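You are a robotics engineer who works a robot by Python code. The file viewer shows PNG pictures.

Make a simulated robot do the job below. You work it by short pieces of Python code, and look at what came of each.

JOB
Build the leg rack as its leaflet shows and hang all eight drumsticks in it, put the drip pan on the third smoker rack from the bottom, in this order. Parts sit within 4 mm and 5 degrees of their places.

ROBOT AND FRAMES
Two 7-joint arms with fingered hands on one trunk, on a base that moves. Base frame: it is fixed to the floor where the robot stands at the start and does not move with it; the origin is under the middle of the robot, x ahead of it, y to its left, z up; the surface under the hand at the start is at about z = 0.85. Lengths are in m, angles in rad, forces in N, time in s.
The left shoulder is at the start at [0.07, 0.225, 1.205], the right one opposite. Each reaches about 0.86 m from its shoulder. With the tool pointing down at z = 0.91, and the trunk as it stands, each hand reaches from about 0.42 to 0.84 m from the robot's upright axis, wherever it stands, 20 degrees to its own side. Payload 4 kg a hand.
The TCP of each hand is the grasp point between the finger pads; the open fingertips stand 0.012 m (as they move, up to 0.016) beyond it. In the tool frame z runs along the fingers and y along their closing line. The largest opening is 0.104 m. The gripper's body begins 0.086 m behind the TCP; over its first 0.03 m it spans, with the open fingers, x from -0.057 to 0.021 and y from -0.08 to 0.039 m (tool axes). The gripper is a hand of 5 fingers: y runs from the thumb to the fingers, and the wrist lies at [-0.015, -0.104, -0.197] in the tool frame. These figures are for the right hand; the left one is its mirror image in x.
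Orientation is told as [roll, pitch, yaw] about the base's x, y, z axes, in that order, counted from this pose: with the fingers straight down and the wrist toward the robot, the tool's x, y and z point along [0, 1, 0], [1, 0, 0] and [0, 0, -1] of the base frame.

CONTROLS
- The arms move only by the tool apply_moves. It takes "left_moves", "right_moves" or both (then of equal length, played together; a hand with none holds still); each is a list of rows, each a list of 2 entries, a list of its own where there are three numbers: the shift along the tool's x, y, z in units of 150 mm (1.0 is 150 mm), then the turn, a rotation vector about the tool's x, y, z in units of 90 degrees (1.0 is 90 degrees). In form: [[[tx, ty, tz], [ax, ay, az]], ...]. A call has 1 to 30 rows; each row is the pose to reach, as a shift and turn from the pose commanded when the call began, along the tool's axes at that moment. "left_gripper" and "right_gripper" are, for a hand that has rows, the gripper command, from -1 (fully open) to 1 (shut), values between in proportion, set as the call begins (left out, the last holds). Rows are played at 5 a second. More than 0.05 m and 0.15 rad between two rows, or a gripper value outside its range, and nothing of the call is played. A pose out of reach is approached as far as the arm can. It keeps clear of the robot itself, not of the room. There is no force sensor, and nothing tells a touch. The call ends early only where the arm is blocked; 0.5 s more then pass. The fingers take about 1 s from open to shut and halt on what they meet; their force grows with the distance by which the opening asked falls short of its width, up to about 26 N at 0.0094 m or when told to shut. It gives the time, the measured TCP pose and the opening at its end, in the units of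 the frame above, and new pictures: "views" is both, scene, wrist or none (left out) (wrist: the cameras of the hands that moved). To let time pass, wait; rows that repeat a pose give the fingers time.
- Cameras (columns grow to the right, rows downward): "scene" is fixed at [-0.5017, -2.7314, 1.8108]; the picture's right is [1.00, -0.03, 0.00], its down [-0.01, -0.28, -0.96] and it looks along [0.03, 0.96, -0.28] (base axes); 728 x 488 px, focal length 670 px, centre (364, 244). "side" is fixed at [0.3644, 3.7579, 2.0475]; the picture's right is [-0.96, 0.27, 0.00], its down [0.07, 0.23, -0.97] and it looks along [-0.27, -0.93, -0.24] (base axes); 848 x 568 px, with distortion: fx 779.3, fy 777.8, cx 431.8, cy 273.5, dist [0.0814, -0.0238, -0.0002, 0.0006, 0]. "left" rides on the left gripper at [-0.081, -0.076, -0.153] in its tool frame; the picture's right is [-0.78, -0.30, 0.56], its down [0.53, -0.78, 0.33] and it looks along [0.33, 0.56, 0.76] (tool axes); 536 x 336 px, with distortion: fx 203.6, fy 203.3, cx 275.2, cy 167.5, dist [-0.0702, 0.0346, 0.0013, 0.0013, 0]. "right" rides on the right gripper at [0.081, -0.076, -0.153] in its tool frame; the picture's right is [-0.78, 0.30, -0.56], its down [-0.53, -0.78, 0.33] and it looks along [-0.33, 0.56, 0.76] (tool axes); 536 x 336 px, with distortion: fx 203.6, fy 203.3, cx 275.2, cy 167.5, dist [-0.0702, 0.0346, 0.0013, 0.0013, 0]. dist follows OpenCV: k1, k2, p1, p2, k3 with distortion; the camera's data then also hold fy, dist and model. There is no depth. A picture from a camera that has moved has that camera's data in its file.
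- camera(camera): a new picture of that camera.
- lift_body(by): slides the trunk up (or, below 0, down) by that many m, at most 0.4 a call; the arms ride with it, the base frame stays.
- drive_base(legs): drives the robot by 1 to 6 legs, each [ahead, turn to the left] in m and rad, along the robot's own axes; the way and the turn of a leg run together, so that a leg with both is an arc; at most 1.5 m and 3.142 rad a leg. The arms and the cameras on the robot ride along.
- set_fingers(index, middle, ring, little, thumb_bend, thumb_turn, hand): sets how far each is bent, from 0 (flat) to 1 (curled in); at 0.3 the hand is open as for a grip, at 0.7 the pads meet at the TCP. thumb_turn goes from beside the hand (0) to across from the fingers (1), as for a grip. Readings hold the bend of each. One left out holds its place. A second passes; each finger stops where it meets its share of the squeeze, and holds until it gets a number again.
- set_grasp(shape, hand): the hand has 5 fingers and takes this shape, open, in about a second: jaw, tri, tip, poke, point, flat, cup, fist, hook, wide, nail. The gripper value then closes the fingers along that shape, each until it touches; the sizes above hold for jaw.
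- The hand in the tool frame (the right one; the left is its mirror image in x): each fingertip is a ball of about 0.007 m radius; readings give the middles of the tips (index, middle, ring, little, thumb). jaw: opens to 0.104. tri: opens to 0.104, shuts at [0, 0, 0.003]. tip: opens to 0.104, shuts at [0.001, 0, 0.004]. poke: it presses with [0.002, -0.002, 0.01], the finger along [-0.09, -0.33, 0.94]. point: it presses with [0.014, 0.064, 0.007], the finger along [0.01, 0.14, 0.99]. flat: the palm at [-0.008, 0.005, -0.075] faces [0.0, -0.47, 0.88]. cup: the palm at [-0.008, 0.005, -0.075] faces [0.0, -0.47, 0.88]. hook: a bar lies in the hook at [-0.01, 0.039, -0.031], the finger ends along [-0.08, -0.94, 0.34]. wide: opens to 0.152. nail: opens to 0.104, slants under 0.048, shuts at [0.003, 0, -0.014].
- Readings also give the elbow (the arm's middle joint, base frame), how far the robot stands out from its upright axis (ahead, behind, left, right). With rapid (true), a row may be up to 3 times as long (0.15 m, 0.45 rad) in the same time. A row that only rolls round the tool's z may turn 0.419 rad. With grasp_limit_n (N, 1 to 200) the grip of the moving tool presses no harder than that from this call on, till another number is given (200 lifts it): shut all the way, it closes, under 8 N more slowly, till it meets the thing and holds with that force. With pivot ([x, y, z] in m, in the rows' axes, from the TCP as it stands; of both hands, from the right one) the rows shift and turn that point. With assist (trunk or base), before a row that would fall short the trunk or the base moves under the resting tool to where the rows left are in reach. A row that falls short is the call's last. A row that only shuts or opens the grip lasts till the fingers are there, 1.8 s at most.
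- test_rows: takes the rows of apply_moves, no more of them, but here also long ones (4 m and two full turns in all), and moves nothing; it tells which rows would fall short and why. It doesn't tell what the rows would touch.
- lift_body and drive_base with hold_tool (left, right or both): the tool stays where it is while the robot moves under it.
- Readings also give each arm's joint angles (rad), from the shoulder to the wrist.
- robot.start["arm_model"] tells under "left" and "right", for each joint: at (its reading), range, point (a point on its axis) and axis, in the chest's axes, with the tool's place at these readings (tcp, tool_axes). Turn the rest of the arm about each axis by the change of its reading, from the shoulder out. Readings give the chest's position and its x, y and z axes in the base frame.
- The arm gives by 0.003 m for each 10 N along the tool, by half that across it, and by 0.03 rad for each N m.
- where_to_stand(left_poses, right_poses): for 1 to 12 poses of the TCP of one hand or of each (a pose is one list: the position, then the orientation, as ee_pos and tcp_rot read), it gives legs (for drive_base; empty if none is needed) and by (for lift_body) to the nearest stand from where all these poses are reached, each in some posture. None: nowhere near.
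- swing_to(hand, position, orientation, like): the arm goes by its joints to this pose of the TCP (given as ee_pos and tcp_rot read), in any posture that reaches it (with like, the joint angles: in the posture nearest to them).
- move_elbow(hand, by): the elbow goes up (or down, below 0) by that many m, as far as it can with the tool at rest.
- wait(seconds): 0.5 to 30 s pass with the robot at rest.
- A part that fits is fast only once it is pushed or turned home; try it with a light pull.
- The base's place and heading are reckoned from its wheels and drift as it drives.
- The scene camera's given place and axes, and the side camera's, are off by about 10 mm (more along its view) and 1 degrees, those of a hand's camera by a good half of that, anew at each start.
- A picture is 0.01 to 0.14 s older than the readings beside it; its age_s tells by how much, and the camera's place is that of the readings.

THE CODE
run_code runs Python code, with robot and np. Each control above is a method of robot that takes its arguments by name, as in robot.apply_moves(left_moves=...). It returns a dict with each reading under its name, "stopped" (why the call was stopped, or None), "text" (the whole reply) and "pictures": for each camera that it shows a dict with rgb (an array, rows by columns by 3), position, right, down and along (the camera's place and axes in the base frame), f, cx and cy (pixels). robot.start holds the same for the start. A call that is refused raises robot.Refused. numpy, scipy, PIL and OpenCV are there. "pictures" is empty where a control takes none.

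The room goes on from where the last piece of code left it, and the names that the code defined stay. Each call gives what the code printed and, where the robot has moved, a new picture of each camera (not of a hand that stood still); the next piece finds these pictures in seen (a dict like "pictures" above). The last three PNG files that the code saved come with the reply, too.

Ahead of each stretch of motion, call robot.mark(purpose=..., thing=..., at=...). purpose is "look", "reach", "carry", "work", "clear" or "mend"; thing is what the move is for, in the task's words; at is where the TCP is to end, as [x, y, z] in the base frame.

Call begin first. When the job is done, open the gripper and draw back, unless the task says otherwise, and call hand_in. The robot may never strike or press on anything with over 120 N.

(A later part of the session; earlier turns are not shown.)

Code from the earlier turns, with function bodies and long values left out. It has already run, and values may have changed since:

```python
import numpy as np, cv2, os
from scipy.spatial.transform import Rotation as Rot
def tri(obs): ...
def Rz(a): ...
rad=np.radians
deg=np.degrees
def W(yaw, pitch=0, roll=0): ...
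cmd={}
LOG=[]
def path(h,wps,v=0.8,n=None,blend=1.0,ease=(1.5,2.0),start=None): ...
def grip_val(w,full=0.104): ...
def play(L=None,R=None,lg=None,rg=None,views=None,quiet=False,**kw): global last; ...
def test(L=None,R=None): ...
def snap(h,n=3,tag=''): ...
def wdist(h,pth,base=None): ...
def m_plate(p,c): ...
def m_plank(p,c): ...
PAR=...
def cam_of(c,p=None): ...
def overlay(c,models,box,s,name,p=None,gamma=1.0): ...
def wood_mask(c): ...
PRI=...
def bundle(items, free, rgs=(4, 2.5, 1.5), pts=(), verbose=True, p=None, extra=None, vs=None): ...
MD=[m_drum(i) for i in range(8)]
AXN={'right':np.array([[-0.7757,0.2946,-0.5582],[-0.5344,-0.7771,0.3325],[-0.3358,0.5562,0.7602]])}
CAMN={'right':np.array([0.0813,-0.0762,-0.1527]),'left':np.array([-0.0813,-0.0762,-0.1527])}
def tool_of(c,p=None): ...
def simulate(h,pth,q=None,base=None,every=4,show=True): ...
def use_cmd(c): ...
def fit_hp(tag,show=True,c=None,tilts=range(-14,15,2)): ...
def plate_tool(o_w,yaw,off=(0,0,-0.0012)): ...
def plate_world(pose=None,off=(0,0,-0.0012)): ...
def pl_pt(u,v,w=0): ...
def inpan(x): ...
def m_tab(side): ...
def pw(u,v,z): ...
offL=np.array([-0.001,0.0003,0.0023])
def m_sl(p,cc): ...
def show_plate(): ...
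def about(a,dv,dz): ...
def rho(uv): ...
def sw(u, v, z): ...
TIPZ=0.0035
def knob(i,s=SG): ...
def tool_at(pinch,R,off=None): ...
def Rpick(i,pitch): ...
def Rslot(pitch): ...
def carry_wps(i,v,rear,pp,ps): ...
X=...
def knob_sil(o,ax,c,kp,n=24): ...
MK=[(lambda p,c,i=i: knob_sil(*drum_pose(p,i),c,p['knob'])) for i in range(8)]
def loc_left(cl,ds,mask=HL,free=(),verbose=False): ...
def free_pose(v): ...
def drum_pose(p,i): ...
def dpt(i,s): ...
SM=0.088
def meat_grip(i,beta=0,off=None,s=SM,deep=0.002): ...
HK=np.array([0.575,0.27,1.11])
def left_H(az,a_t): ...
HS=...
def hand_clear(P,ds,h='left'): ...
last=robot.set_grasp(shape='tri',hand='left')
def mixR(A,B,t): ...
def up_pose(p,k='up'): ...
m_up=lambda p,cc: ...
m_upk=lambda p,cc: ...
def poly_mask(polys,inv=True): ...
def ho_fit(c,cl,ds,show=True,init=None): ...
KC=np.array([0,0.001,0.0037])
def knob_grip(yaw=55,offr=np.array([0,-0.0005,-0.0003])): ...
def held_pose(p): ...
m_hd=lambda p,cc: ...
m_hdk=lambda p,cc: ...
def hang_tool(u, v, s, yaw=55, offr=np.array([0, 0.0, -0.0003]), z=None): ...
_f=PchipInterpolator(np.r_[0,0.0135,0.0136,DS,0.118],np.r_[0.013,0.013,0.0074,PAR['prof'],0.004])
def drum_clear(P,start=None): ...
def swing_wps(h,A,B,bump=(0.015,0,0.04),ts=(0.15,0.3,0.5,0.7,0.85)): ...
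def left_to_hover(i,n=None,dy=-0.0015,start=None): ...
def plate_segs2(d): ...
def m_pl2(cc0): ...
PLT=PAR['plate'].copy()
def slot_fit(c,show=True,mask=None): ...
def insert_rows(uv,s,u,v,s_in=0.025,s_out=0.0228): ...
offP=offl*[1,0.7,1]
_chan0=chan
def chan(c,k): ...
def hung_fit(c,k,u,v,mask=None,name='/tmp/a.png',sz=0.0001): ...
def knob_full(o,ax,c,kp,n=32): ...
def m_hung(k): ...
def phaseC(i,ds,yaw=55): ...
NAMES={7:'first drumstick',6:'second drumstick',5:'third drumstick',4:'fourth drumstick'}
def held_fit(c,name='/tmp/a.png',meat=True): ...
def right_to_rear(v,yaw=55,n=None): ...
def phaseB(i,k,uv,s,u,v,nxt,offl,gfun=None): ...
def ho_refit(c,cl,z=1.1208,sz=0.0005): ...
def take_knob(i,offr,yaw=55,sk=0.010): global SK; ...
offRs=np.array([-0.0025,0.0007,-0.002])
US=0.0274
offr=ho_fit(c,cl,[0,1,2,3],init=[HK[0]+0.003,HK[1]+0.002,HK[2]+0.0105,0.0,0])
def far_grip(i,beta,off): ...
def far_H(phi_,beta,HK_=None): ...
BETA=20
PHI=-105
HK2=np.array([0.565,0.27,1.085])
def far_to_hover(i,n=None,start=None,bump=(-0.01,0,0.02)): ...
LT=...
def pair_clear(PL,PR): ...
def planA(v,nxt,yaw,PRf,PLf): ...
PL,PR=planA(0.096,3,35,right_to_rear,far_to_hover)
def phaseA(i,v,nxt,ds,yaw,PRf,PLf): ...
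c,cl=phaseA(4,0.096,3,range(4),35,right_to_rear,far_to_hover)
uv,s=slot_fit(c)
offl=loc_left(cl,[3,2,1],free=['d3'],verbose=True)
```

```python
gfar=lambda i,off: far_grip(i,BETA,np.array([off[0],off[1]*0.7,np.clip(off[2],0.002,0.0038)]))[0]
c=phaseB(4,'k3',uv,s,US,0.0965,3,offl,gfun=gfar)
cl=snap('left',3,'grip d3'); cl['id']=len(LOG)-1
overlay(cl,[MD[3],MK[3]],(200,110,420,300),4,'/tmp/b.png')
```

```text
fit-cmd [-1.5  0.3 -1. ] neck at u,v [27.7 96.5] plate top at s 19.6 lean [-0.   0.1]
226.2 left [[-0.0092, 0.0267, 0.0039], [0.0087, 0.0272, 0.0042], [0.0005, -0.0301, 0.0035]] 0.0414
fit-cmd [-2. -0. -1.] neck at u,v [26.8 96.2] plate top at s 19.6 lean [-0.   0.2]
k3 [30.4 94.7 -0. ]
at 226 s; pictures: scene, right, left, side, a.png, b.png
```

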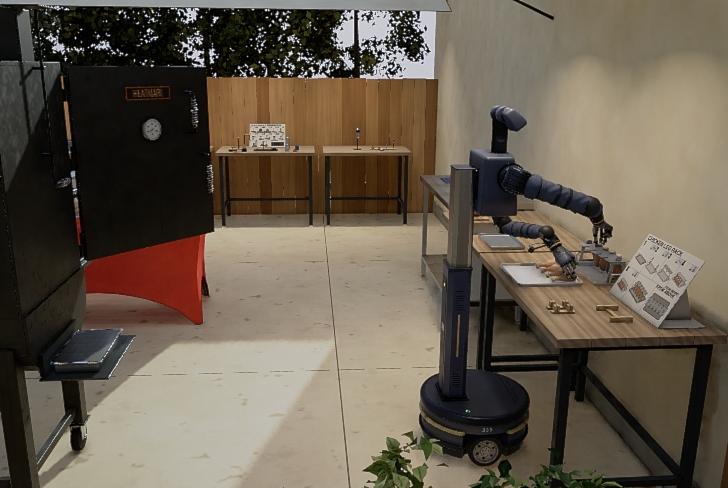

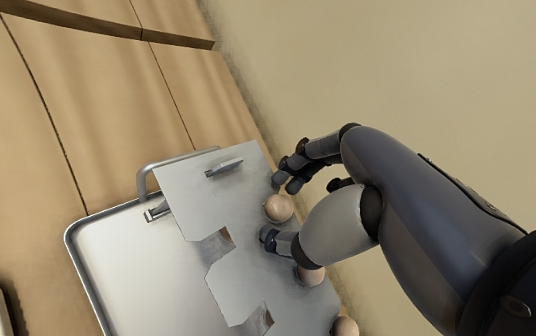

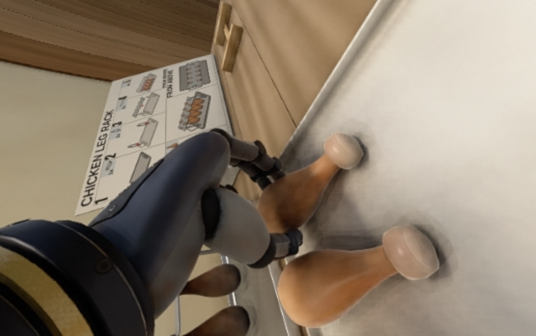

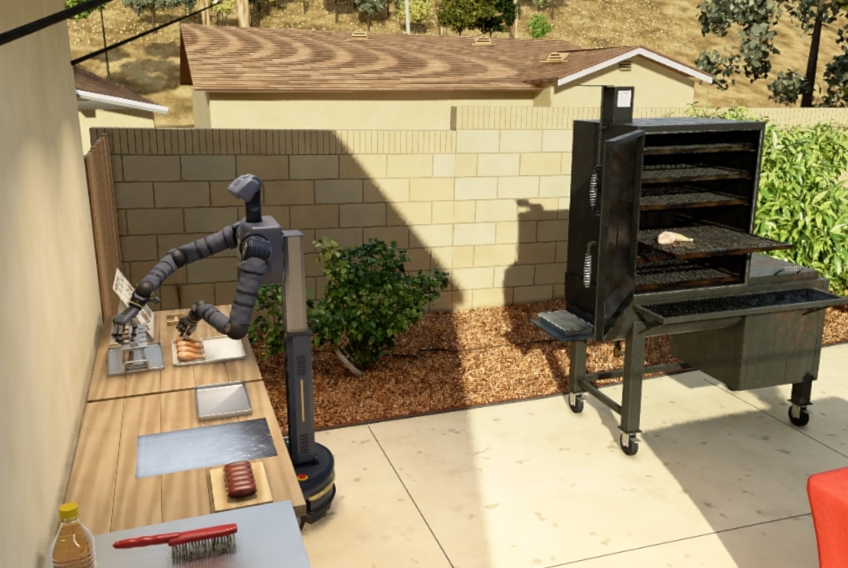

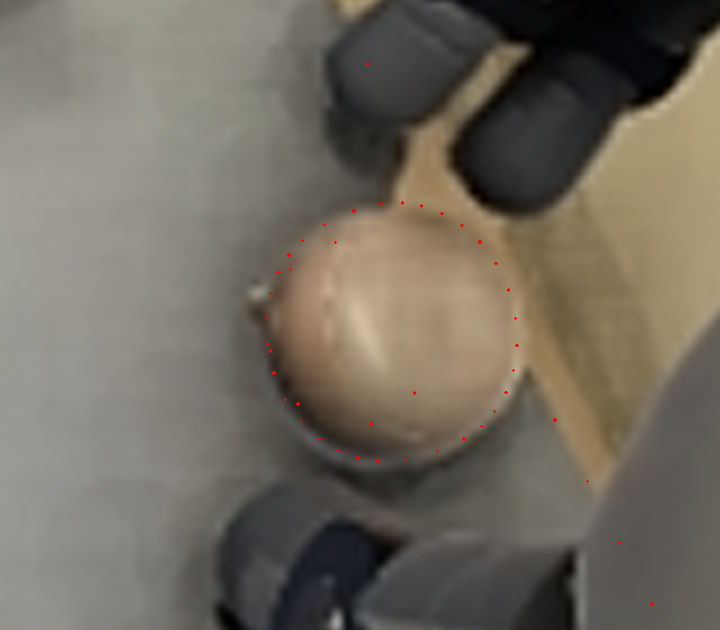

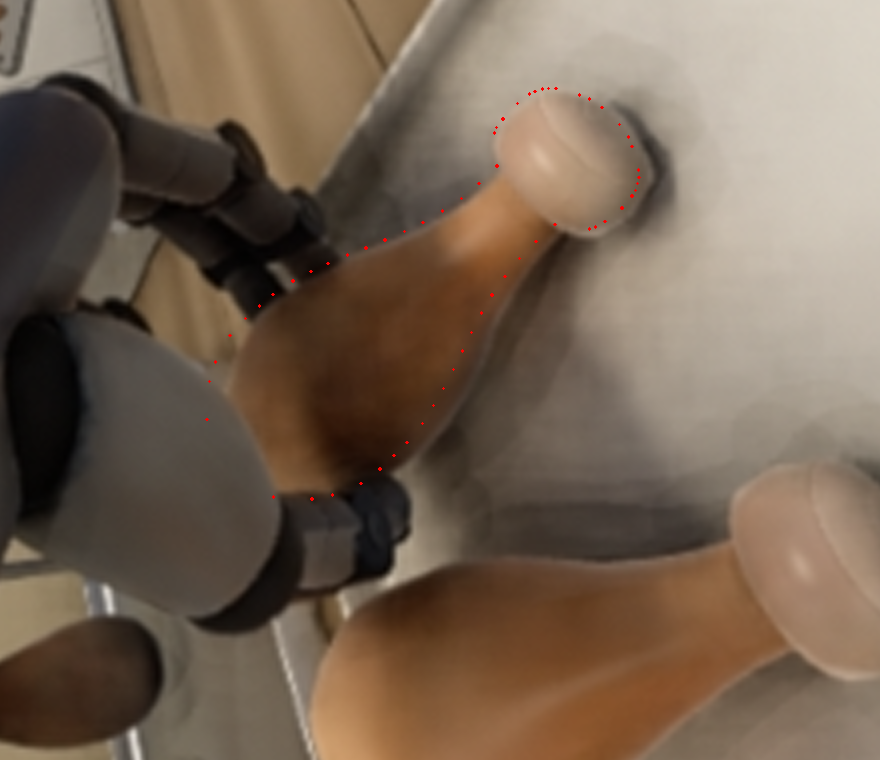

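```python
offl=loc_left(cl,[2,1]); 
def phaseC2(i,ds,yaw=55):
    p,R=cmd['left']; H=far_H(PHI,BETA,HK2); up=(p+[0,0,0.04],R)
    PL=path('left',[up]+swing_wps('left',up,H,bump=(0,0,0.025)),v=0.85,ease=(3.5,3))
    RK=Rz(PLT[3])@W(yaw,3); w=(HK2+[0.0,0.0,0.04]-RK@[0,0,TIPZ],RK); p,R=cmd['right']
    PR=path('right',[(p+[0,0,0.05],R),(np.array([0.5*p[0]+0.5*w[0][0]+0.02,0.5*p[1]+0.5*w[0][1]-0.01,1.125]),mixR(R,RK,0.6)),w],n=len(PL)-3,ease=(3,3))
    kn=[p+R@(np.array([-np.cos(rad(BETA)),0,-np.sin(rad(BETA))])*SM) for p,R in PL]
    gap=[np.linalg.norm(kn[k]-(PR[min(k,len(PR)-1)][0]-[0,0,0.012])) for k in range(len(PL))]
    print(len(PL),hand_clear(PL,ds).min() if len(ds) else None,'knob z',np.array(kn)[:,2].round(3),'gap',np.round(gap,3))
    t=test(L=PL,R=PR); assert 'every row' in t, t
    robot.mark(purpose='carry',thing=NAMES[i],at=list(map(float,H[0])))
    r=play(L=PL,R=PR,rg=grip_val(0.042),quiet=True); print(r['time_s'],r['stopped'],np.array(r['left_fingertips'])[[0,1,4]].tolist(),r['left_gripper_width'])
    cl=snap('left',3,'HO d%d'%i); cl['id']=len(LOG)-1
    c=snap('right',3,'HO d%d'%i); c['id']=len(LOG)-1; use_cmd(c)
    return c,cl
c,cl=phaseC2(3,range(3))
PAR['up']=np.array([HK2[0],HK2[1],HK2[2]+0.0095,0,0.])
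overlay(c,[m_up,m_upk],(100,100,370,336),4,'/tmp/a.png'); overlay(cl,[m_up,m_upk],(220,40,460,290),4,'/tmp/b.png')
```

```text
fit-cmd [-1.6  1.3  2.3] [ 0.15 -0.03  0.25]
20 22.0 knob z [0.87  0.888 0.91  0.924 0.937 0.95  0.965 0.98  0.995 1.01  1.024 1.037 1.05  1.061 1.071 1.079 1.085 1.09  1.092 1.093] gap [0.384 0.382 0.383 0.379 0.373 0.361 0.346 0.329 0.308 0.283 0.252 0.217 0.18  0.141 0.104 0.072 0.047 0.03  0.025 0.024]
231.3 None [[-0.0091, 0.0265, 0.004], [0.0087, 0.0272, 0.0042], [0.0005, -0.0301, 0.0035]] 0.0413
at 231 s; pictures: scene, right, left, side, a.png, b.png
```

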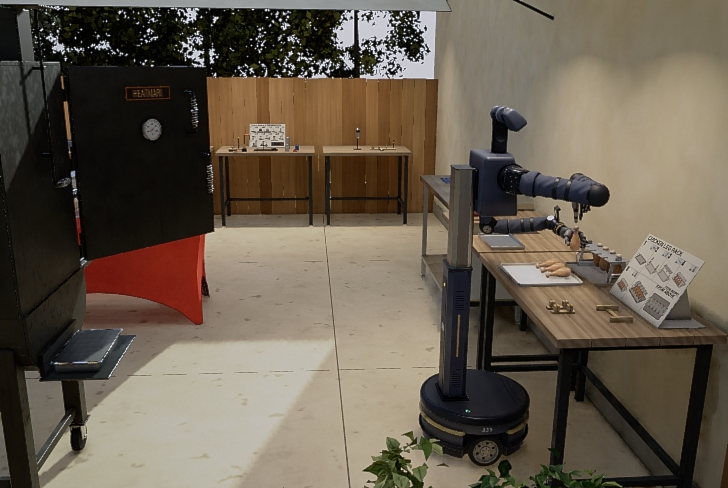

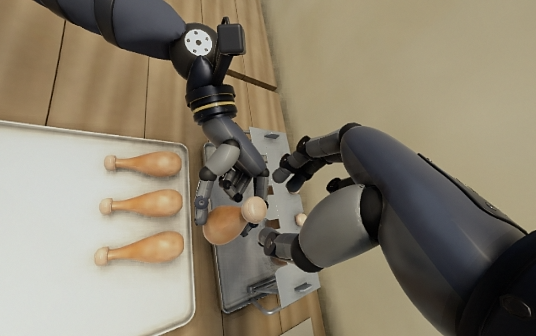

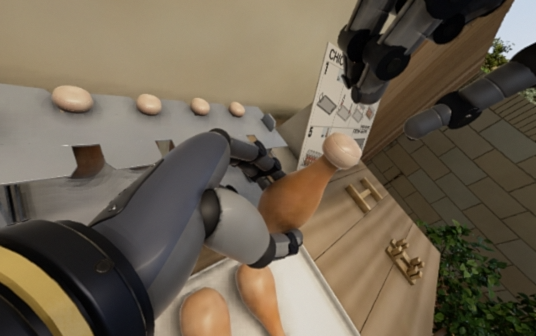

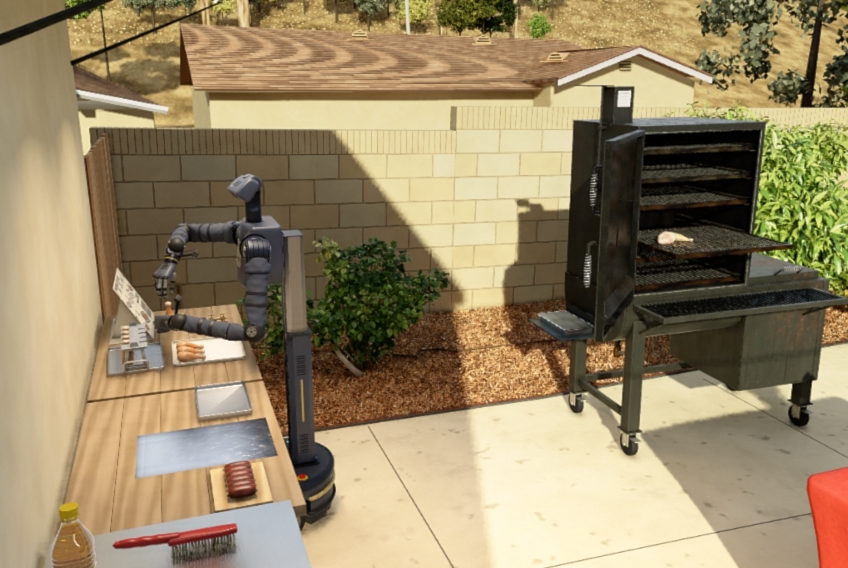

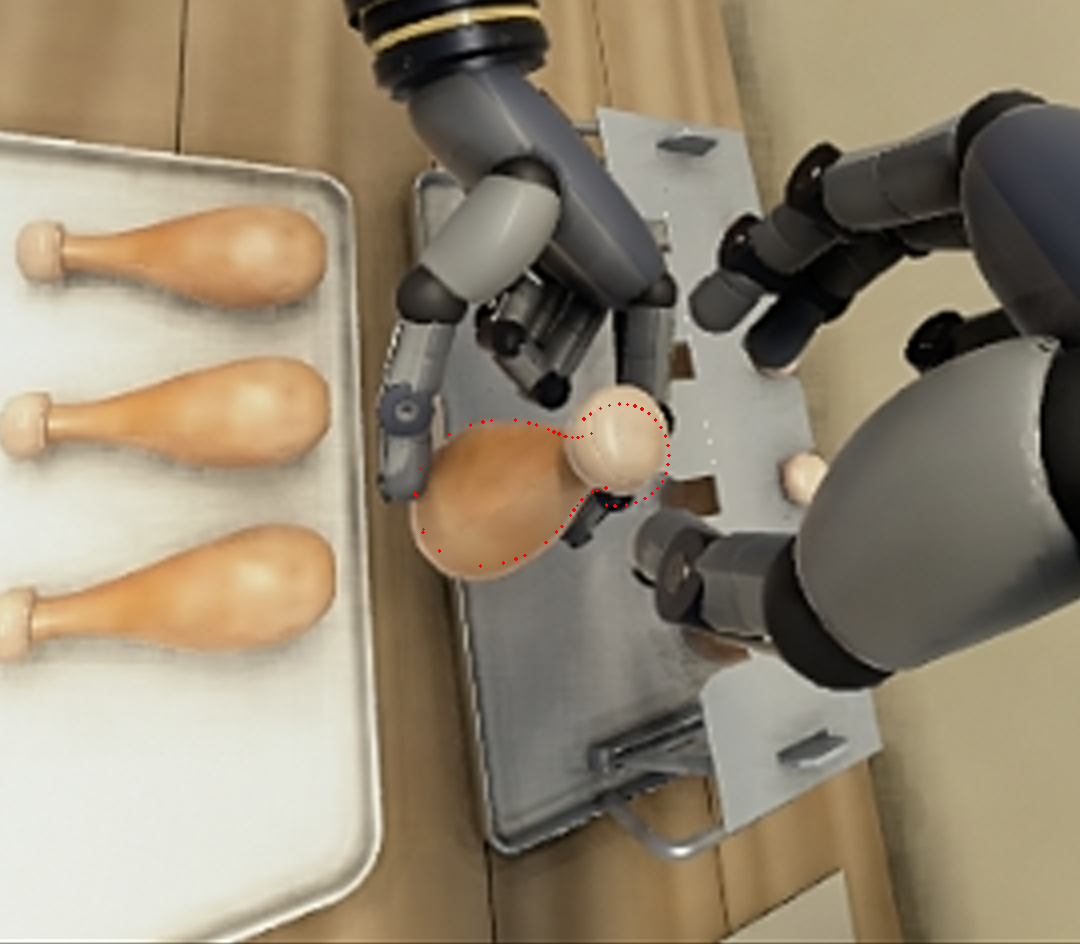

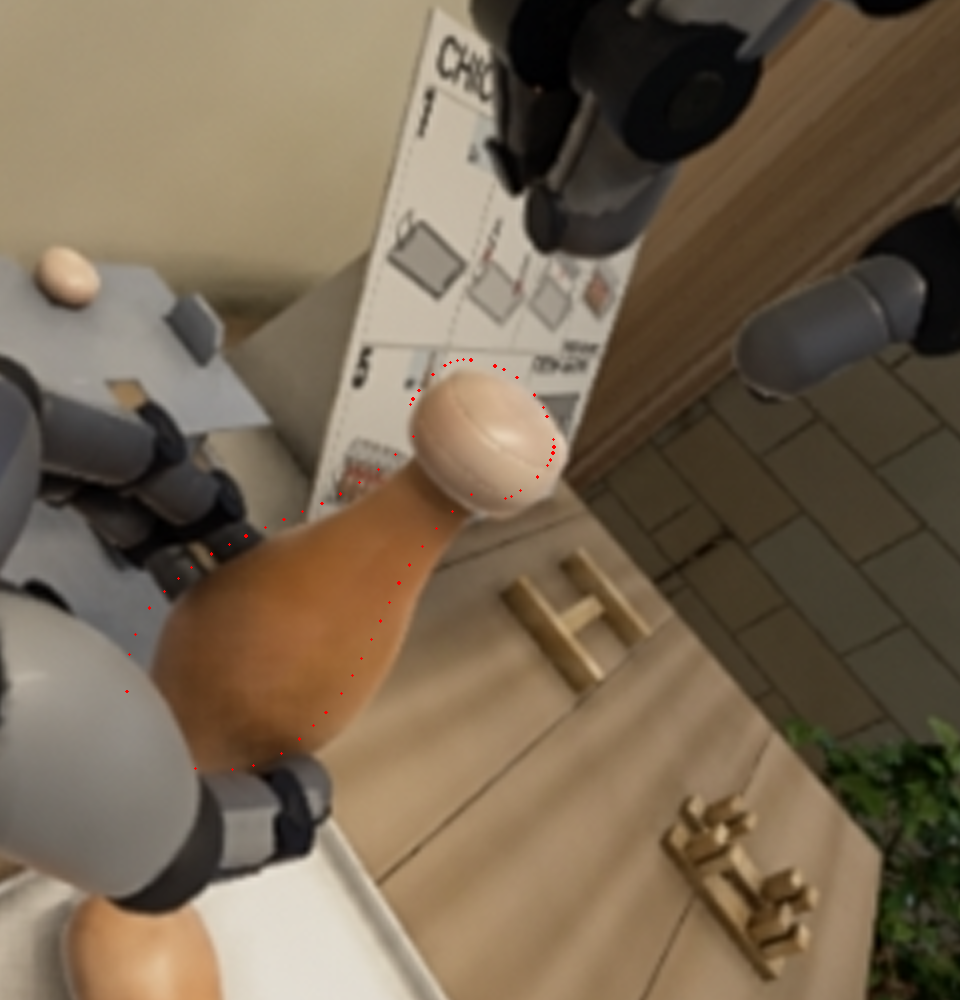

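```python
import inspect
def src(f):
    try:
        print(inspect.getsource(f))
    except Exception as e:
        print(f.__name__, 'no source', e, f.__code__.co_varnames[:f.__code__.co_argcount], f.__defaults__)
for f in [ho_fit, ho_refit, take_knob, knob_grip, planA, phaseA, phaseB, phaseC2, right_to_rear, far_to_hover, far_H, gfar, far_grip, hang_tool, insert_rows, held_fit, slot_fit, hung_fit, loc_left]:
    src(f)
```

```text
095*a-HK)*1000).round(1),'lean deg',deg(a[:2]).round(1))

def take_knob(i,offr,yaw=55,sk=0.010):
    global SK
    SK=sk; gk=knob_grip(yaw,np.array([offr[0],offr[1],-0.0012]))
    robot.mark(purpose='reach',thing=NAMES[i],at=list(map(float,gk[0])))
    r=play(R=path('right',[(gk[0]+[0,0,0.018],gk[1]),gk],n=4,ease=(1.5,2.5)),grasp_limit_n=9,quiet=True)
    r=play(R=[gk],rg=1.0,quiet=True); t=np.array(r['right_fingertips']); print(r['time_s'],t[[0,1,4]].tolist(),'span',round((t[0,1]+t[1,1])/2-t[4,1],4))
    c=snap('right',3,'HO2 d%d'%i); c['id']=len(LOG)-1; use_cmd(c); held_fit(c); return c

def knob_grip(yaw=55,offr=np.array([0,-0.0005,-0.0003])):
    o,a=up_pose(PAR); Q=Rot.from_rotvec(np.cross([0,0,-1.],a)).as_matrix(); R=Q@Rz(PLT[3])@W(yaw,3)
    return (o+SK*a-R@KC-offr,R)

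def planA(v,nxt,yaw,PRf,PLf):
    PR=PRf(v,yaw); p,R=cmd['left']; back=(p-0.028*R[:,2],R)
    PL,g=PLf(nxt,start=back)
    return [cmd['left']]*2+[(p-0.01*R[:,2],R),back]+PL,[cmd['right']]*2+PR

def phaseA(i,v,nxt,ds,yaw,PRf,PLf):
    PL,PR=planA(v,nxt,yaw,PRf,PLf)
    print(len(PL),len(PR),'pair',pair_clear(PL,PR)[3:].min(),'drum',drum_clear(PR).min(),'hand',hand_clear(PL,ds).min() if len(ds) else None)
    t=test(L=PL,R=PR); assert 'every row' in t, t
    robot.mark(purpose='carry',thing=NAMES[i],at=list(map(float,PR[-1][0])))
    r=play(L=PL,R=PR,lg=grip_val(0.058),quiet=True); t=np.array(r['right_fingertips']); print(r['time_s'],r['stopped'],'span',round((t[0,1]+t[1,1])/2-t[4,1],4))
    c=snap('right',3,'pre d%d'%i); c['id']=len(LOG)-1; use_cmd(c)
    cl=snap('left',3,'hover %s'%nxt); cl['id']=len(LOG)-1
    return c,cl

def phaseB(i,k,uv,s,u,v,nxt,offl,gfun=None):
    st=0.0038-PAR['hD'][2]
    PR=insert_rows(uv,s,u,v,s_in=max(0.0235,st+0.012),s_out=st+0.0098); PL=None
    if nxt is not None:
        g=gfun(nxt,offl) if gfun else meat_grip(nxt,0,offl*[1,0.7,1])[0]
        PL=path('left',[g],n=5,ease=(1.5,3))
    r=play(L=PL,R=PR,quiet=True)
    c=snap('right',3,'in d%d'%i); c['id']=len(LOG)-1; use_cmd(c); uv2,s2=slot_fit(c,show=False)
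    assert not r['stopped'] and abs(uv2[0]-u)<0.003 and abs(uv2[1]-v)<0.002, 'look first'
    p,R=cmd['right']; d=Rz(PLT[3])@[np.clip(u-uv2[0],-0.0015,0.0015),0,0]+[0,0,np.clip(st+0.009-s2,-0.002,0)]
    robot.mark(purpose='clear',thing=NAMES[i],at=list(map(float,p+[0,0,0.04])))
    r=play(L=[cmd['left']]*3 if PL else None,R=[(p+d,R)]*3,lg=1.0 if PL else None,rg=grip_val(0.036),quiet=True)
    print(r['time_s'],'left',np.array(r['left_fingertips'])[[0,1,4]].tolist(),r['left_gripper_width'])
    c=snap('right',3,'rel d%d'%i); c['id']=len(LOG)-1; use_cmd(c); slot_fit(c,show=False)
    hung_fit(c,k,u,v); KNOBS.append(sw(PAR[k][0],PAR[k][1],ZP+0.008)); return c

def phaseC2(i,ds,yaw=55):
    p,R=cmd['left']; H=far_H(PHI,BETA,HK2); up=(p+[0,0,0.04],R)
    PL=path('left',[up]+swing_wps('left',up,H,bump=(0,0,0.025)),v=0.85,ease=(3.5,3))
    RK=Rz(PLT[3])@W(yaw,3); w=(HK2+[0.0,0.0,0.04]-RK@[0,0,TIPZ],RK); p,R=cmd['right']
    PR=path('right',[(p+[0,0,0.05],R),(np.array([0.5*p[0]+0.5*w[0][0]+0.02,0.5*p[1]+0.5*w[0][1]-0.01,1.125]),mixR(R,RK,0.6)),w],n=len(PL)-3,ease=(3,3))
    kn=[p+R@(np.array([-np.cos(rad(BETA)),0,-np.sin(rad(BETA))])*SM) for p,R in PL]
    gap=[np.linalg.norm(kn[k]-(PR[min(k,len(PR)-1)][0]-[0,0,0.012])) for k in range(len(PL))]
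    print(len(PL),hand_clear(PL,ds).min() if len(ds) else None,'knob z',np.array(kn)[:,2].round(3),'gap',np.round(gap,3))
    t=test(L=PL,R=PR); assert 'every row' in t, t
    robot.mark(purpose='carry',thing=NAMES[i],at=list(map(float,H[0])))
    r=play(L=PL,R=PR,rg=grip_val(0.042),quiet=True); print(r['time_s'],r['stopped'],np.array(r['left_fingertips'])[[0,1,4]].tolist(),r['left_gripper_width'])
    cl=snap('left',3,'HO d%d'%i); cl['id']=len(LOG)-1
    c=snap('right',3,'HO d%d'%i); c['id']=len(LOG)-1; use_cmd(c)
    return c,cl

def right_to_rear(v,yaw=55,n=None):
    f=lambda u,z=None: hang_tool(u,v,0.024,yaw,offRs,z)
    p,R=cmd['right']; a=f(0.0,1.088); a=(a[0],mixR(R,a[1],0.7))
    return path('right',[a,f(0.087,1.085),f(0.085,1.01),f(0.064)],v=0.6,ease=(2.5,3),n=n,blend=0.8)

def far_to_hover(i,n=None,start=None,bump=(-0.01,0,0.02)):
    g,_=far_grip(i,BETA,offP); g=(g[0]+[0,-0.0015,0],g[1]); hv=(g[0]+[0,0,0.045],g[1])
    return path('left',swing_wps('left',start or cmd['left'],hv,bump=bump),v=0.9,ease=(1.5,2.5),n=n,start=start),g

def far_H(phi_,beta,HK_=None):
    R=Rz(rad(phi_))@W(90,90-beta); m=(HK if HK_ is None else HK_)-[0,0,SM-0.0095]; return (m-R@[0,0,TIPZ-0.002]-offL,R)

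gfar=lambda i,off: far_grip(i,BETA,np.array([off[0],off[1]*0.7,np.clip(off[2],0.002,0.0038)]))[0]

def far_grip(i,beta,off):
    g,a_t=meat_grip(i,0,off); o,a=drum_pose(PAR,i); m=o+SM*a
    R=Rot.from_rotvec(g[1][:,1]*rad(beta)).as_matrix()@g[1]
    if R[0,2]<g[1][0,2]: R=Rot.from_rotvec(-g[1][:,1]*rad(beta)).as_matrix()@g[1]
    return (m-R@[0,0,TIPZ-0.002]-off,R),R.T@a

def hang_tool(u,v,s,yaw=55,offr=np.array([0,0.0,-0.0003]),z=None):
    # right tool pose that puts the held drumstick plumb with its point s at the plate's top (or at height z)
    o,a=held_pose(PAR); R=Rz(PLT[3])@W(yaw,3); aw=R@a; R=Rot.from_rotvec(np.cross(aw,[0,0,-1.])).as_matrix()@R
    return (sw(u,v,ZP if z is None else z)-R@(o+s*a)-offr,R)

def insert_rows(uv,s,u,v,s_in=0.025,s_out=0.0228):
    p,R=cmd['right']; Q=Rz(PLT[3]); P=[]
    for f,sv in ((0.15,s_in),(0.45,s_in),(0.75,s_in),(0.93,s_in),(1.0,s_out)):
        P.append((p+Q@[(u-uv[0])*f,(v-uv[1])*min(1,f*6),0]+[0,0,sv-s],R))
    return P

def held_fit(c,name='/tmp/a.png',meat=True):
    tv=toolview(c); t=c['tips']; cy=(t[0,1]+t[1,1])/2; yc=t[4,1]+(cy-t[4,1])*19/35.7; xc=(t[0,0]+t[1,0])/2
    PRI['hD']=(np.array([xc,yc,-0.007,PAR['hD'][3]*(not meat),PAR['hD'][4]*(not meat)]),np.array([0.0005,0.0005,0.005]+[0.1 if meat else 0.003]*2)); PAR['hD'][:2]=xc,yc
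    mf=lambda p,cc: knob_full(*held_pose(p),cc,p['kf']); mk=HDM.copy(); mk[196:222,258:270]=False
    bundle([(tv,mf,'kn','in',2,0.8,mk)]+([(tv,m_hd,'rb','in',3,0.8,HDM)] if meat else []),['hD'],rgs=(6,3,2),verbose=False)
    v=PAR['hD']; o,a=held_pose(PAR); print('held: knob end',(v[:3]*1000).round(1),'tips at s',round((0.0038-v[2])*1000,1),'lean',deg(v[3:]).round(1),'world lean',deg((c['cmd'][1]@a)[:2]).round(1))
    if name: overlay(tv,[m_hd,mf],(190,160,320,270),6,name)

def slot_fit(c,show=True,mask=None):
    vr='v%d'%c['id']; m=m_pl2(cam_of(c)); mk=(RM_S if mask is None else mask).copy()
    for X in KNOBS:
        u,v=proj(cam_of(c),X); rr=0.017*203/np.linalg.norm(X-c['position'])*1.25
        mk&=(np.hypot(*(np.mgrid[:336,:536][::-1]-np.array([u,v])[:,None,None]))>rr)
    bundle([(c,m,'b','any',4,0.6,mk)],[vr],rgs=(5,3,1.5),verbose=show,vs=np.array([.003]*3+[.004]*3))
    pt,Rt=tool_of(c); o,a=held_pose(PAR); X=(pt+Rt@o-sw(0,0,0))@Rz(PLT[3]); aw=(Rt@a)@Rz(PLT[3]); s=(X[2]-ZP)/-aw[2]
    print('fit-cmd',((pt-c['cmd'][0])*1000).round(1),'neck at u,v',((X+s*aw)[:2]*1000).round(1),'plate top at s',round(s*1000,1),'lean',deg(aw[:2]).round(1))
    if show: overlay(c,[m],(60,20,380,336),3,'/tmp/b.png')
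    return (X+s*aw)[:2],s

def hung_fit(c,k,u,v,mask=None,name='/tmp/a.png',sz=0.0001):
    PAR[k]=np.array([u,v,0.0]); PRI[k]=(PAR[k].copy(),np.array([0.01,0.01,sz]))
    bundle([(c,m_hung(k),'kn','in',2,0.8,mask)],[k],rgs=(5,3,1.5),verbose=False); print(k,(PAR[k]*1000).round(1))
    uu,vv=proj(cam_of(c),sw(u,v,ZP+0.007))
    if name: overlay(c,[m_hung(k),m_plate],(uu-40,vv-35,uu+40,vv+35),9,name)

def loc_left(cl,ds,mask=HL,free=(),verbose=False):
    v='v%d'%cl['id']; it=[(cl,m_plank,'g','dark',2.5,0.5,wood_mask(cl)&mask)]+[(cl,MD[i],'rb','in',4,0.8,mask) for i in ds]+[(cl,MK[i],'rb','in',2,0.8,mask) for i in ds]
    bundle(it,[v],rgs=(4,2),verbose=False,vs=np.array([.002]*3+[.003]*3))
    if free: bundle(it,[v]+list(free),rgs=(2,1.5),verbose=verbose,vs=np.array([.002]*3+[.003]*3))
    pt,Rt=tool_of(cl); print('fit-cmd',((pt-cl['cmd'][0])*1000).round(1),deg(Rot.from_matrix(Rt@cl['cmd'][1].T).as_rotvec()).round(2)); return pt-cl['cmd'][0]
at 231 s; pictures: none, as the robot has not moved
```

```python
from PIL import Image
print(PAR['up'], PRI['up'], HK, HK2, SM, TIPZ, KC, offL, offP, offRs)
print({k:np.round(PAR[k],4) for k in PAR if not k.startswith('v')})
print(c.keys())
Image.fromarray(np.clip(c['rgb'],0,255).astype('uint8')).resize((1072,672),Image.BICUBIC).save('/tmp/a.png')
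Image.fromarray(np.clip(cl['rgb'],0,255).astype('uint8')).resize((1072,672),Image.BICUBIC).save('/tmp/b.png')
```

```text
[0.565  0.27   1.0945 0.     0.    ] (array([0.576 , 0.2718, 1.1226, 0.032 , 0.0163]), array([0.01  , 0.01  , 0.0005, 0.1   , 0.1   ])) [0.575 0.27  1.11 ] [0.565 0.27  1.085] 0.088 0.0035 [0.     0.001  0.0037] [-0.001   0.0003  0.0023] [-0.0022  0.001   0.002 ] [-0.0025  0.0007 -0.002 ]
{'heL': array([-0.0034, -0.0016, -0.0015,  0.0098,  0.0061, -0.0036]), 'heR': array([-0.004 ,  0.0011,  0.0077,  0.0025, -0.0021,  0.014 ]), 'odo': array([-0.0057,  0.0017, -0.0071]), 'table': array([0.8518, 0.0453, 0.3666, 0.1295]), 'plate': array([0.7104, 0.301 , 0.963 , 0.0853, 0.    , 0.    ]), 'pld': array([0.05  , 0.1649, 0.064 , 0.0089, 0.0202, 0.1491]), 'dz': array([0.8822, 0.1746]), 'prof': array([0.0074, 0.0075, 0.0095, 0.0136, 0.0186, 0.0221, 0.0232, 0.0204, 0.0158]), 'pan': array([0.7085, 0.3015, 0.8761, 0.0902]), 'sock': array([0.1478, 0.0047, 0.0461]), 'd0': array([0.5112, 0.3949, 0.0423]), 'd4': array([0.3026, 0.3857, 3.1814]), 'd1': array([0.5149, 0.3232, 0.0392]), 'd5': array([0.306 , 0.3143, 3.1838]), 'd2': array([0.518 , 0.2518, 0.0417]), 'd6': array([0.3095, 0.2432, 3.1744]), 'd3': array([0.5232, 0.1799, 0.0632]), 'd7': array([0.3128, 0.1715, 3.1768]), 'upd': array([0.045 , 0.0222, 0.0334, 0.1056, 0.0151, 0.1267, 0.0306, 0.0293, 0.0222, 0.0923]), 'uflat': array([ 0.365 , -0.2763, -1.7102]), 'uF': array([ 0.3897, -0.177 ,  0.8636,  0.0496]), 'uN': array([ 0.3358, -0.1807,  0.861 ,  0.0474]), 'hU': array([ 0.0014, -0.0022,  0.0056,  0.0207, -0.0236,  0.0096]), 'uR': array([ 0.0007, -0.0009, -0.0185,  0.    ,  0.0012]), 'uL': array([ 0.0006,  0.0003, -0.0198, -0.0028,  0.0009]), 'hV': array([ 0.0028, -0.0036, -0.0121,  0.0431, -0.0773,  0.0131]), 'prop':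 array([ 0.6747,  0.3628,  0.862 , -0.0137, -0.0252, -0.005 ]), 'hand': array([0.0395, 0.183 , 0.035 ]), 'hW': array([-0.0048,  0.0014,  0.0032, -0.0095,  0.0021, -0.089 ]), 'hP': array([-0.0071,  0.0113,  0.0054,  0.0007, -0.1256,  0.0076]), 'knob': array([ 0.965, -0.001,  1.1  ]), 'e7': array([ 0.3822,  0.175 ,  0.9097,  3.2256, -0.1731]), 'up': array([0.565 , 0.27  , 1.0945, 0.    , 0.    ]), 'hD': array([-0.0005,  0.0002, -0.0068,  0.0189, -0.0545]), 'k0': array([ 0.0295, -0.0975,  0.    ]), 'kx': array([ 0.0407, -0.0945,  0.    ]), 'kf': array([0.965, 0.   , 1.15 ]), 'k1': array([ 0.0308, -0.0333,  0.    ]), 'k2': array([0.029 , 0.0313, 0.    ]), 'k3': array([ 0.0304,  0.0947, -0.    ])}
dict_keys(['position', 'right', 'down', 'along', 'f', 'cx', 'cy', 'fy', 'dist', 'model', 'age_s', 'rgb', 'h', 'tag', 'cmd', 'read', 'q', 'tips', 'chest', 'chax', 'id'])
at 231 s; pictures: a.png, b.png
```

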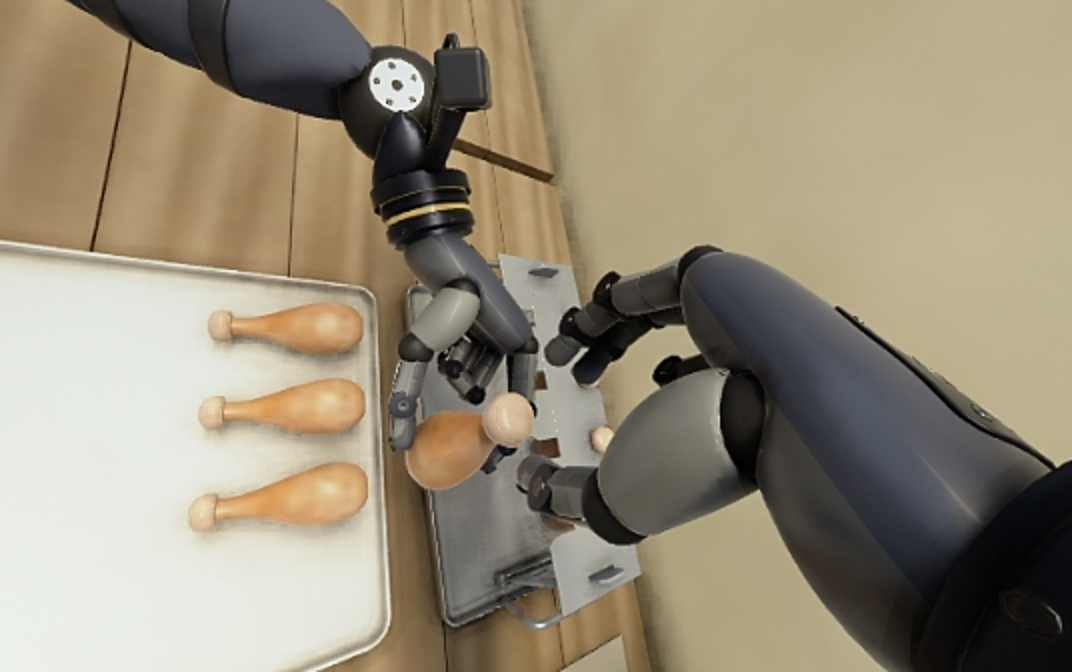

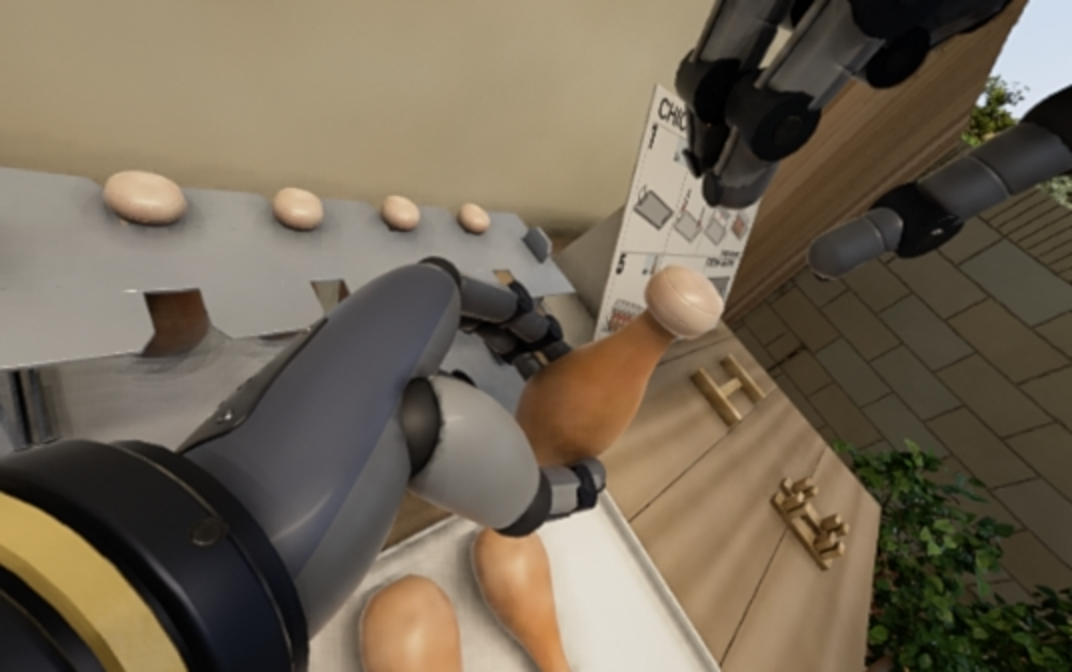

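```python
def pm(polys):
    m=np.zeros((336,536),np.uint8)
    for P in polys: cv2.fillPoly(m,[np.round(np.array(P)/2).astype(np.int32)],1)
    return m.astype(bool)
# right view masks (coordinates in the 2x picture)
RH2=pm([[(535,345),(600,262),(715,235),(1072,440),(1072,672),(850,672),(750,500),(630,555),(505,510),(510,450),(590,445),(590,400)]])
LH2=pm([[(50,0),(330,0),(385,35),(500,25),(500,115),(480,165),(480,235),(545,340),(545,420),(485,405),(420,420),(410,460),(380,455),(385,330),(400,260),(365,200),(335,130),(200,105)]])
FT2=pm([[(470,440),(520,440),(520,480),(470,485)]])
DR2=pm([[(395,400),(540,385),(540,500),(395,500)]])
RM_F=~(RH2|LH2|DR2)            # background
RM_FD=~(RH2|FT2|pm([[(380,380),(422,380),(422,455),(380,455)]]))
# left view masks
LB=pm([[(0,430),(180,430),(420,245),(470,262),(530,275),(580,345),(520,410),(545,460),(615,450),(615,520),(510,545),(420,500),(320,672),(0,672)]])
RB=pm([[(665,60),(715,0),(1072,0),(1072,180),(820,295),(795,250),(700,220)]])
LM_F=~(LB|RB)
def ho2_fit(c,cl,ds,show=True,init=None):
    vr,vl='v%d'%c['id'],'v%d'%cl['id']
    p,R=cl['cmd']; p=p+offL; cl['position']=p+R@CAMN['left']; cl['right'],cl['down'],cl['along']=AXN['left']@R.T
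    it=[(c,m_plank,'g','dark',2.5,0.5,wood_mask(c)&RM_F),(c,m_plate,'b','in',8,0.6,RM_F)]+[(c,MD[i],'rb','in',4,0.8,RM_F) for i in ds]+[(c,MK[i],'rb','in',2,0.8,RM_F) for i in ds]
    bundle(it,[vr],rgs=(4,2),verbose=show,vs=np.array([.002]*3+[.003]*3))
    offr=tool_of(c)[0]-c['cmd'][0]
    bundle([(cl,m_pl2(cam_of(cl)),'b','any',3,0.7,LM_F)]+[(cl,m_hung('k%d'%k),'kn','in',2,0.8,LM_F) for k in range(4)]+[(cl,MD[i],'rb','in',4,0.8,LM_F) for i in ds],[vl],rgs=(4,2),verbose=show,vs=np.array([.002]*3+[.003]*3))
    print('left fit-cmd',((tool_of(cl)[0]-cl['cmd'][0])*1000).round(1))
    if init is not None: PAR['up']=np.array(init)
    PRI['up']=(PAR['up'].copy(),np.array([0.01,0.01,0.004,0.1,0.1]))
    mf=lambda p,cc: knob_full(*up_pose(p),cc,p['kf'])
    it=[(c,m_up,'rb','in',4,0.8,RM_FD),(c,mf,'b','in',3,0.8,RM_FD),(cl,m_up,'rb','any',2,0.8,LM_F),(cl,mf,'g','in',2,0.8,LM_F)]
    bundle(it,['up'],rgs=(7,4,2),verbose=True)
    o,a=up_pose(PAR); print('right fit-cmd',(offr*1000).round(1),'knob-HK2',((o+0.0095*a-HK2)*1000).round(1),'lean deg',deg(a[:2]).round(1))
    if show:
        A=overlay(c,[m_up,mf,m_plate],(180,160,300,270),6,None); B=overlay(cl,[m_up,mf],(250,120,370,240),6,None)
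        I=Image.new('RGB',(1440,720)); I.paste(A,(0,0)); I.paste(B,(720,0)); I.save('/tmp/a.png')
    return offr
cl0={k:cl[k] for k in cl}
p,R=cl['cmd']; p=p+offL; cl['position']=p+R@CAMN['left']; cl['right'],cl['down'],cl['along']=AXN['left']@R.T
X=tri([cam_of(c),cam_of(cl)],[(254,209.5),(342,151)]) if True else None
print(X)
```

```text
Traceback (most recent call last):
  File "code161", line 36, in <module>
    X=tri([cam_of(c),cam_of(cl)],[(254,209.5),(342,151)]) if True else None
      ~~~^^^^^^^^^^^^^^^^^^^^^^^^^^^^^^^^^^^^^^^^^^^^^^^^
TypeError: tri() takes 1 positional argument but 2 were given
at 231 s; pictures: none, as the robot has not moved
```

```python
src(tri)
X=tri([(cam_of(c),(254,209.5)),(cam_of(cl),(342,151))]); print(X)
```

```text
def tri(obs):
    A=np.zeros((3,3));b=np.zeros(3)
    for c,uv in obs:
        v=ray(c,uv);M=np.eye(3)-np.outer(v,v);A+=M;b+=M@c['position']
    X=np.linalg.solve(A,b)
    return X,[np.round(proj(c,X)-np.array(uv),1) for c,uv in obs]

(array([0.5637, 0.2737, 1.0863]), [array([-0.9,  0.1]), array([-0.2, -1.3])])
at 231 s; pictures: none, as the robot has not moved
```

```python
offr=ho2_fit(c,cl,[0,1,2],init=[0.5637,0.2737,1.0945,0,0])
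```

```text
{122: (247, 0.2)} []
v122 [-0.0013 -0.0008 -0.0018 -0.0033  0.0011 -0.0015] sd [0.7 0.7 0.4 1.5 1.6 1.2]
{121: (245, 0.29)} []
v121 [ 0.0009  0.0002  0.0003  0.0071 -0.002  -0.0045] sd [0.6 0.6 0.3 1.6 1.9 1.1]
left fit-cmd [-2.7 -0.4  2. ]
{122: (47, 0.47), 121: (42, 0.31)} []
up [ 0.5609  0.2778  1.0944 -0.0066 -0.0988] sd [0.2 0.3 0.2 4.4 5.3]
right fit-cmd [-2.4  1.3 -0.4] knob-HK2 [-4.1  6.9 -0. ] lean deg [-0.4 -5.6]
at 231 s; pictures: a.png
```

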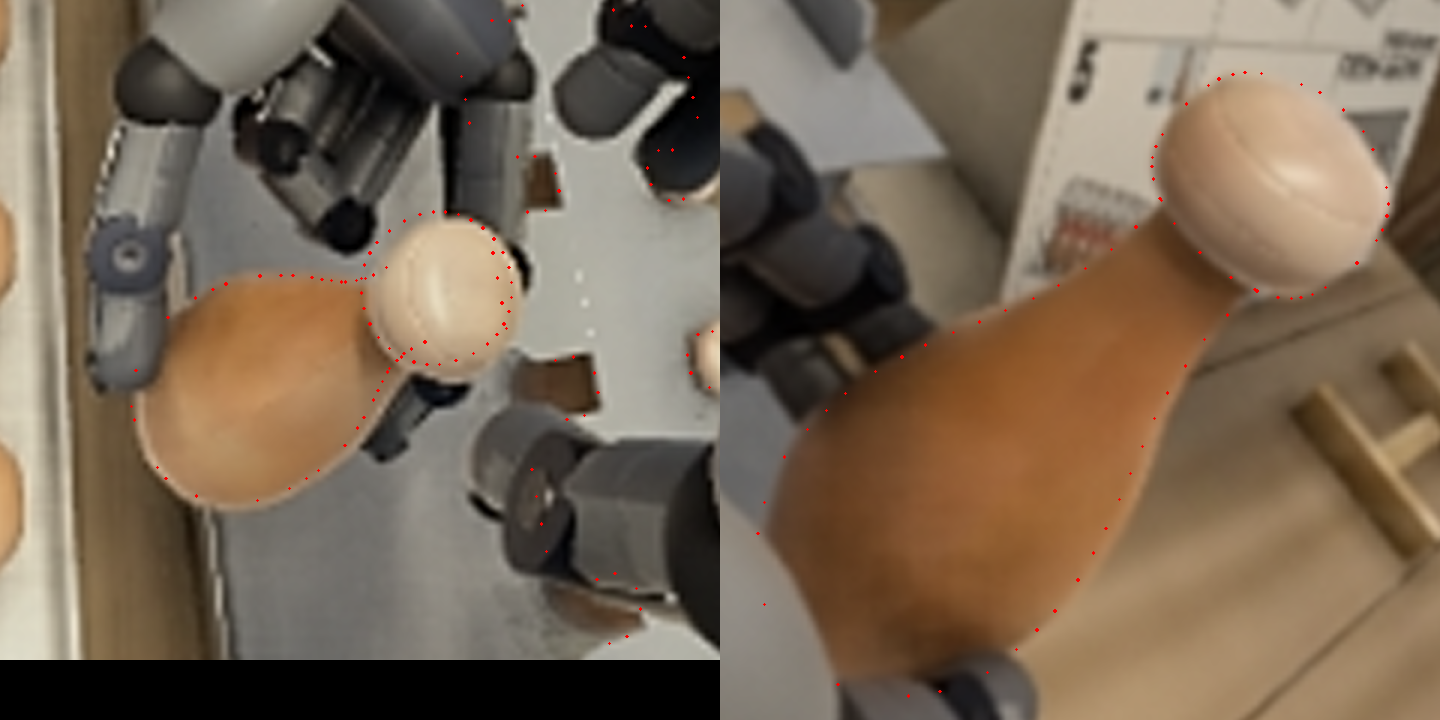

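```python
def ho2_joint(c,cl,ds,show=True,verbose=True):
    vr,vl='v%d'%c['id'],'v%d'%cl['id']
    mf=lambda p,cc: knob_full(*up_pose(p),cc,p['kf'])
    it=[(c,m_plank,'g','dark',2.5,0.7,wood_mask(c)&RM_F),(c,m_plate,'b','in',8,0.8,RM_F)]+[(c,MD[i],'rb','in',4,1.0,RM_F) for i in ds]+[(c,MK[i],'rb','in',2,1.0,RM_F) for i in ds]
    it+=[(cl,m_pl2(cam_of(cl)),'b','any',3,0.9,LM_F)]+[(cl,m_hung('k%d'%k),'kn','in',2,1.0,LM_F) for k in range(4)]+[(cl,MD[i],'rb','in',4,1.0,LM_F) for i in ds]
    it+=[(c,m_up,'rb','in',4,0.6,RM_FD),(c,mf,'r','in',3,0.3,RM_FD),(cl,m_up,'rb','any',2,0.8,LM_F),(cl,mf,'kn','in',2,0.4,LM_F)]
    PRI['up']=(PAR['up'].copy(),np.array([0.01,0.01,0.004,0.1,0.1]))
    bundle(it,[vr,vl,'up'],rgs=(4,3,2),verbose=verbose,vs=np.array([.002]*3+[.003]*3))
    offr=tool_of(c)[0]-c['cmd'][0]
    o,a=up_pose(PAR); print('right fit-cmd',(offr*1000).round(1),'left',((tool_of(cl)[0]-cl['cmd'][0])*1000).round(1),'knob-HK2',((o+0.0095*a-HK2)*1000).round(1),'lean deg',deg(a[:2]).round(1))
    if show:
        A=overlay(c,[m_up,mf,m_plate],(180,160,300,270),6,None); B=overlay(cl,[m_up,mf],(250,120,370,240),6,None)
        I=Image.new('RGB',(1440,720)); I.paste(A,(0,0)); I.paste(B,(720,0)); I.save('/tmp/a.png')
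    return offr
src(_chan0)
offr=ho2_joint(c,cl,[0,1,2])
```

```text
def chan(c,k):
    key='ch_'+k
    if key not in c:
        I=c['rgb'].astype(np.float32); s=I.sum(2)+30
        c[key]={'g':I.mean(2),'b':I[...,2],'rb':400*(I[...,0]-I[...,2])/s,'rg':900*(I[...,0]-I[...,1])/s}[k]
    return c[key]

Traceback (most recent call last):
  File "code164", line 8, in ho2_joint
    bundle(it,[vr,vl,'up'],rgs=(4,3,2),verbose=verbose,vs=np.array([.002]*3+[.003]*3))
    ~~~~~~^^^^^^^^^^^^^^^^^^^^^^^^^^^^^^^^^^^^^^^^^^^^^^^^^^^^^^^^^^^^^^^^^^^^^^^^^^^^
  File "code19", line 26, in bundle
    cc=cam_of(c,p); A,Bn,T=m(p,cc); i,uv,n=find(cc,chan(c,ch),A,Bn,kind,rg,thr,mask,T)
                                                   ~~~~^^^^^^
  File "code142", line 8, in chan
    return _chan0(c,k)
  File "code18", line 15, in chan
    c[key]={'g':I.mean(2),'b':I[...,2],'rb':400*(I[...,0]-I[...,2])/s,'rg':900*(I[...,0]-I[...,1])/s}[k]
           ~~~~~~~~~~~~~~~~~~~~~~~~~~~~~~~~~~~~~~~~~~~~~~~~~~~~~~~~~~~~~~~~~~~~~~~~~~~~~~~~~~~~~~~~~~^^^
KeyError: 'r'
at 231 s; pictures: none, as the robot has not moved
```

```python
def ho2_joint(c,cl,ds,show=True,verbose=True):
    vr,vl='v%d'%c['id'],'v%d'%cl['id']; c['ch_r']=c['rgb'][...,0].astype(np.float32)
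    mf=lambda p,cc: knob_full(*up_pose(p),cc,p['kf'])
    it=[(c,m_plank,'g','dark',2.5,0.7,wood_mask(c)&RM_F),(c,m_plate,'b','in',8,0.8,RM_F)]+[(c,MD[i],'rb','in',4,1.0,RM_F) for i in ds]+[(c,MK[i],'rb','in',2,1.0,RM_F) for i in ds]
    it+=[(cl,m_pl2(cam_of(cl)),'b','any',3,0.9,LM_F)]+[(cl,m_hung('k%d'%k),'kn','in',2,1.0,LM_F) for k in range(4)]+[(cl,MD[i],'rb','in',4,1.0,LM_F) for i in ds]
    it+=[(c,m_up,'rb','in',4,0.6,RM_FD),(c,mf,'r','in',3,0.3,RM_FD),(cl,m_up,'rb','any',2,0.8,LM_F),(cl,mf,'kn','in',2,0.4,LM_F)]
    PRI['up']=(PAR['up'].copy(),np.array([0.01,0.01,0.004,0.1,0.1]))
    bundle(it,[vr,vl,'up'],rgs=(4,3,2),verbose=verbose,vs=np.array([.002]*3+[.003]*3))
    offr=tool_of(c)[0]-c['cmd'][0]
    o,a=up_pose(PAR); print('right fit-cmd',(offr*1000).round(1),'left',((tool_of(cl)[0]-cl['cmd'][0])*1000).round(1),'knob-HK2',((o+0.0095*a-HK2)*1000).round(1),'lean deg',deg(a[:2]).round(1))
    if show:
        A=overlay(c,[m_up,mf,m_plate],(180,160,300,270),6,None); B=overlay(cl,[m_up,mf],(250,120,370,240),6,None)
        I=Image.new('RGB',(1440,720)); I.paste(A,(0,0)); I.paste(B,(720,0)); I.save('/tmp/a.png')
    return offr
offr=ho2_joint(c,cl,[0,1,2])
```

```text
{122: (289, 0.23), 121: (296, 0.3)} []
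v122 [-0.0019  0.0004 -0.0017 -0.0053  0.0004 -0.003 ] sd [0.6 0.7 0.4 1.5 1.5 1.3]
v121 [ 0.0003 -0.0006 -0.0001  0.0088 -0.0046 -0.003 ] sd [0.5 0.5 0.3 1.5 1.8 1. ]
up [ 0.5621  0.2759  1.0942 -0.0176 -0.0752] sd [0.4 0.4 0.3 4.1 3.8]
right fit-cmd [-2.6  0.6 -1.1] left [-2.5  0.   2.4] knob-HK2 [-3.1  5.1 -0.3] lean deg [-1.  -4.3]
at 231 s; pictures: a.png
```

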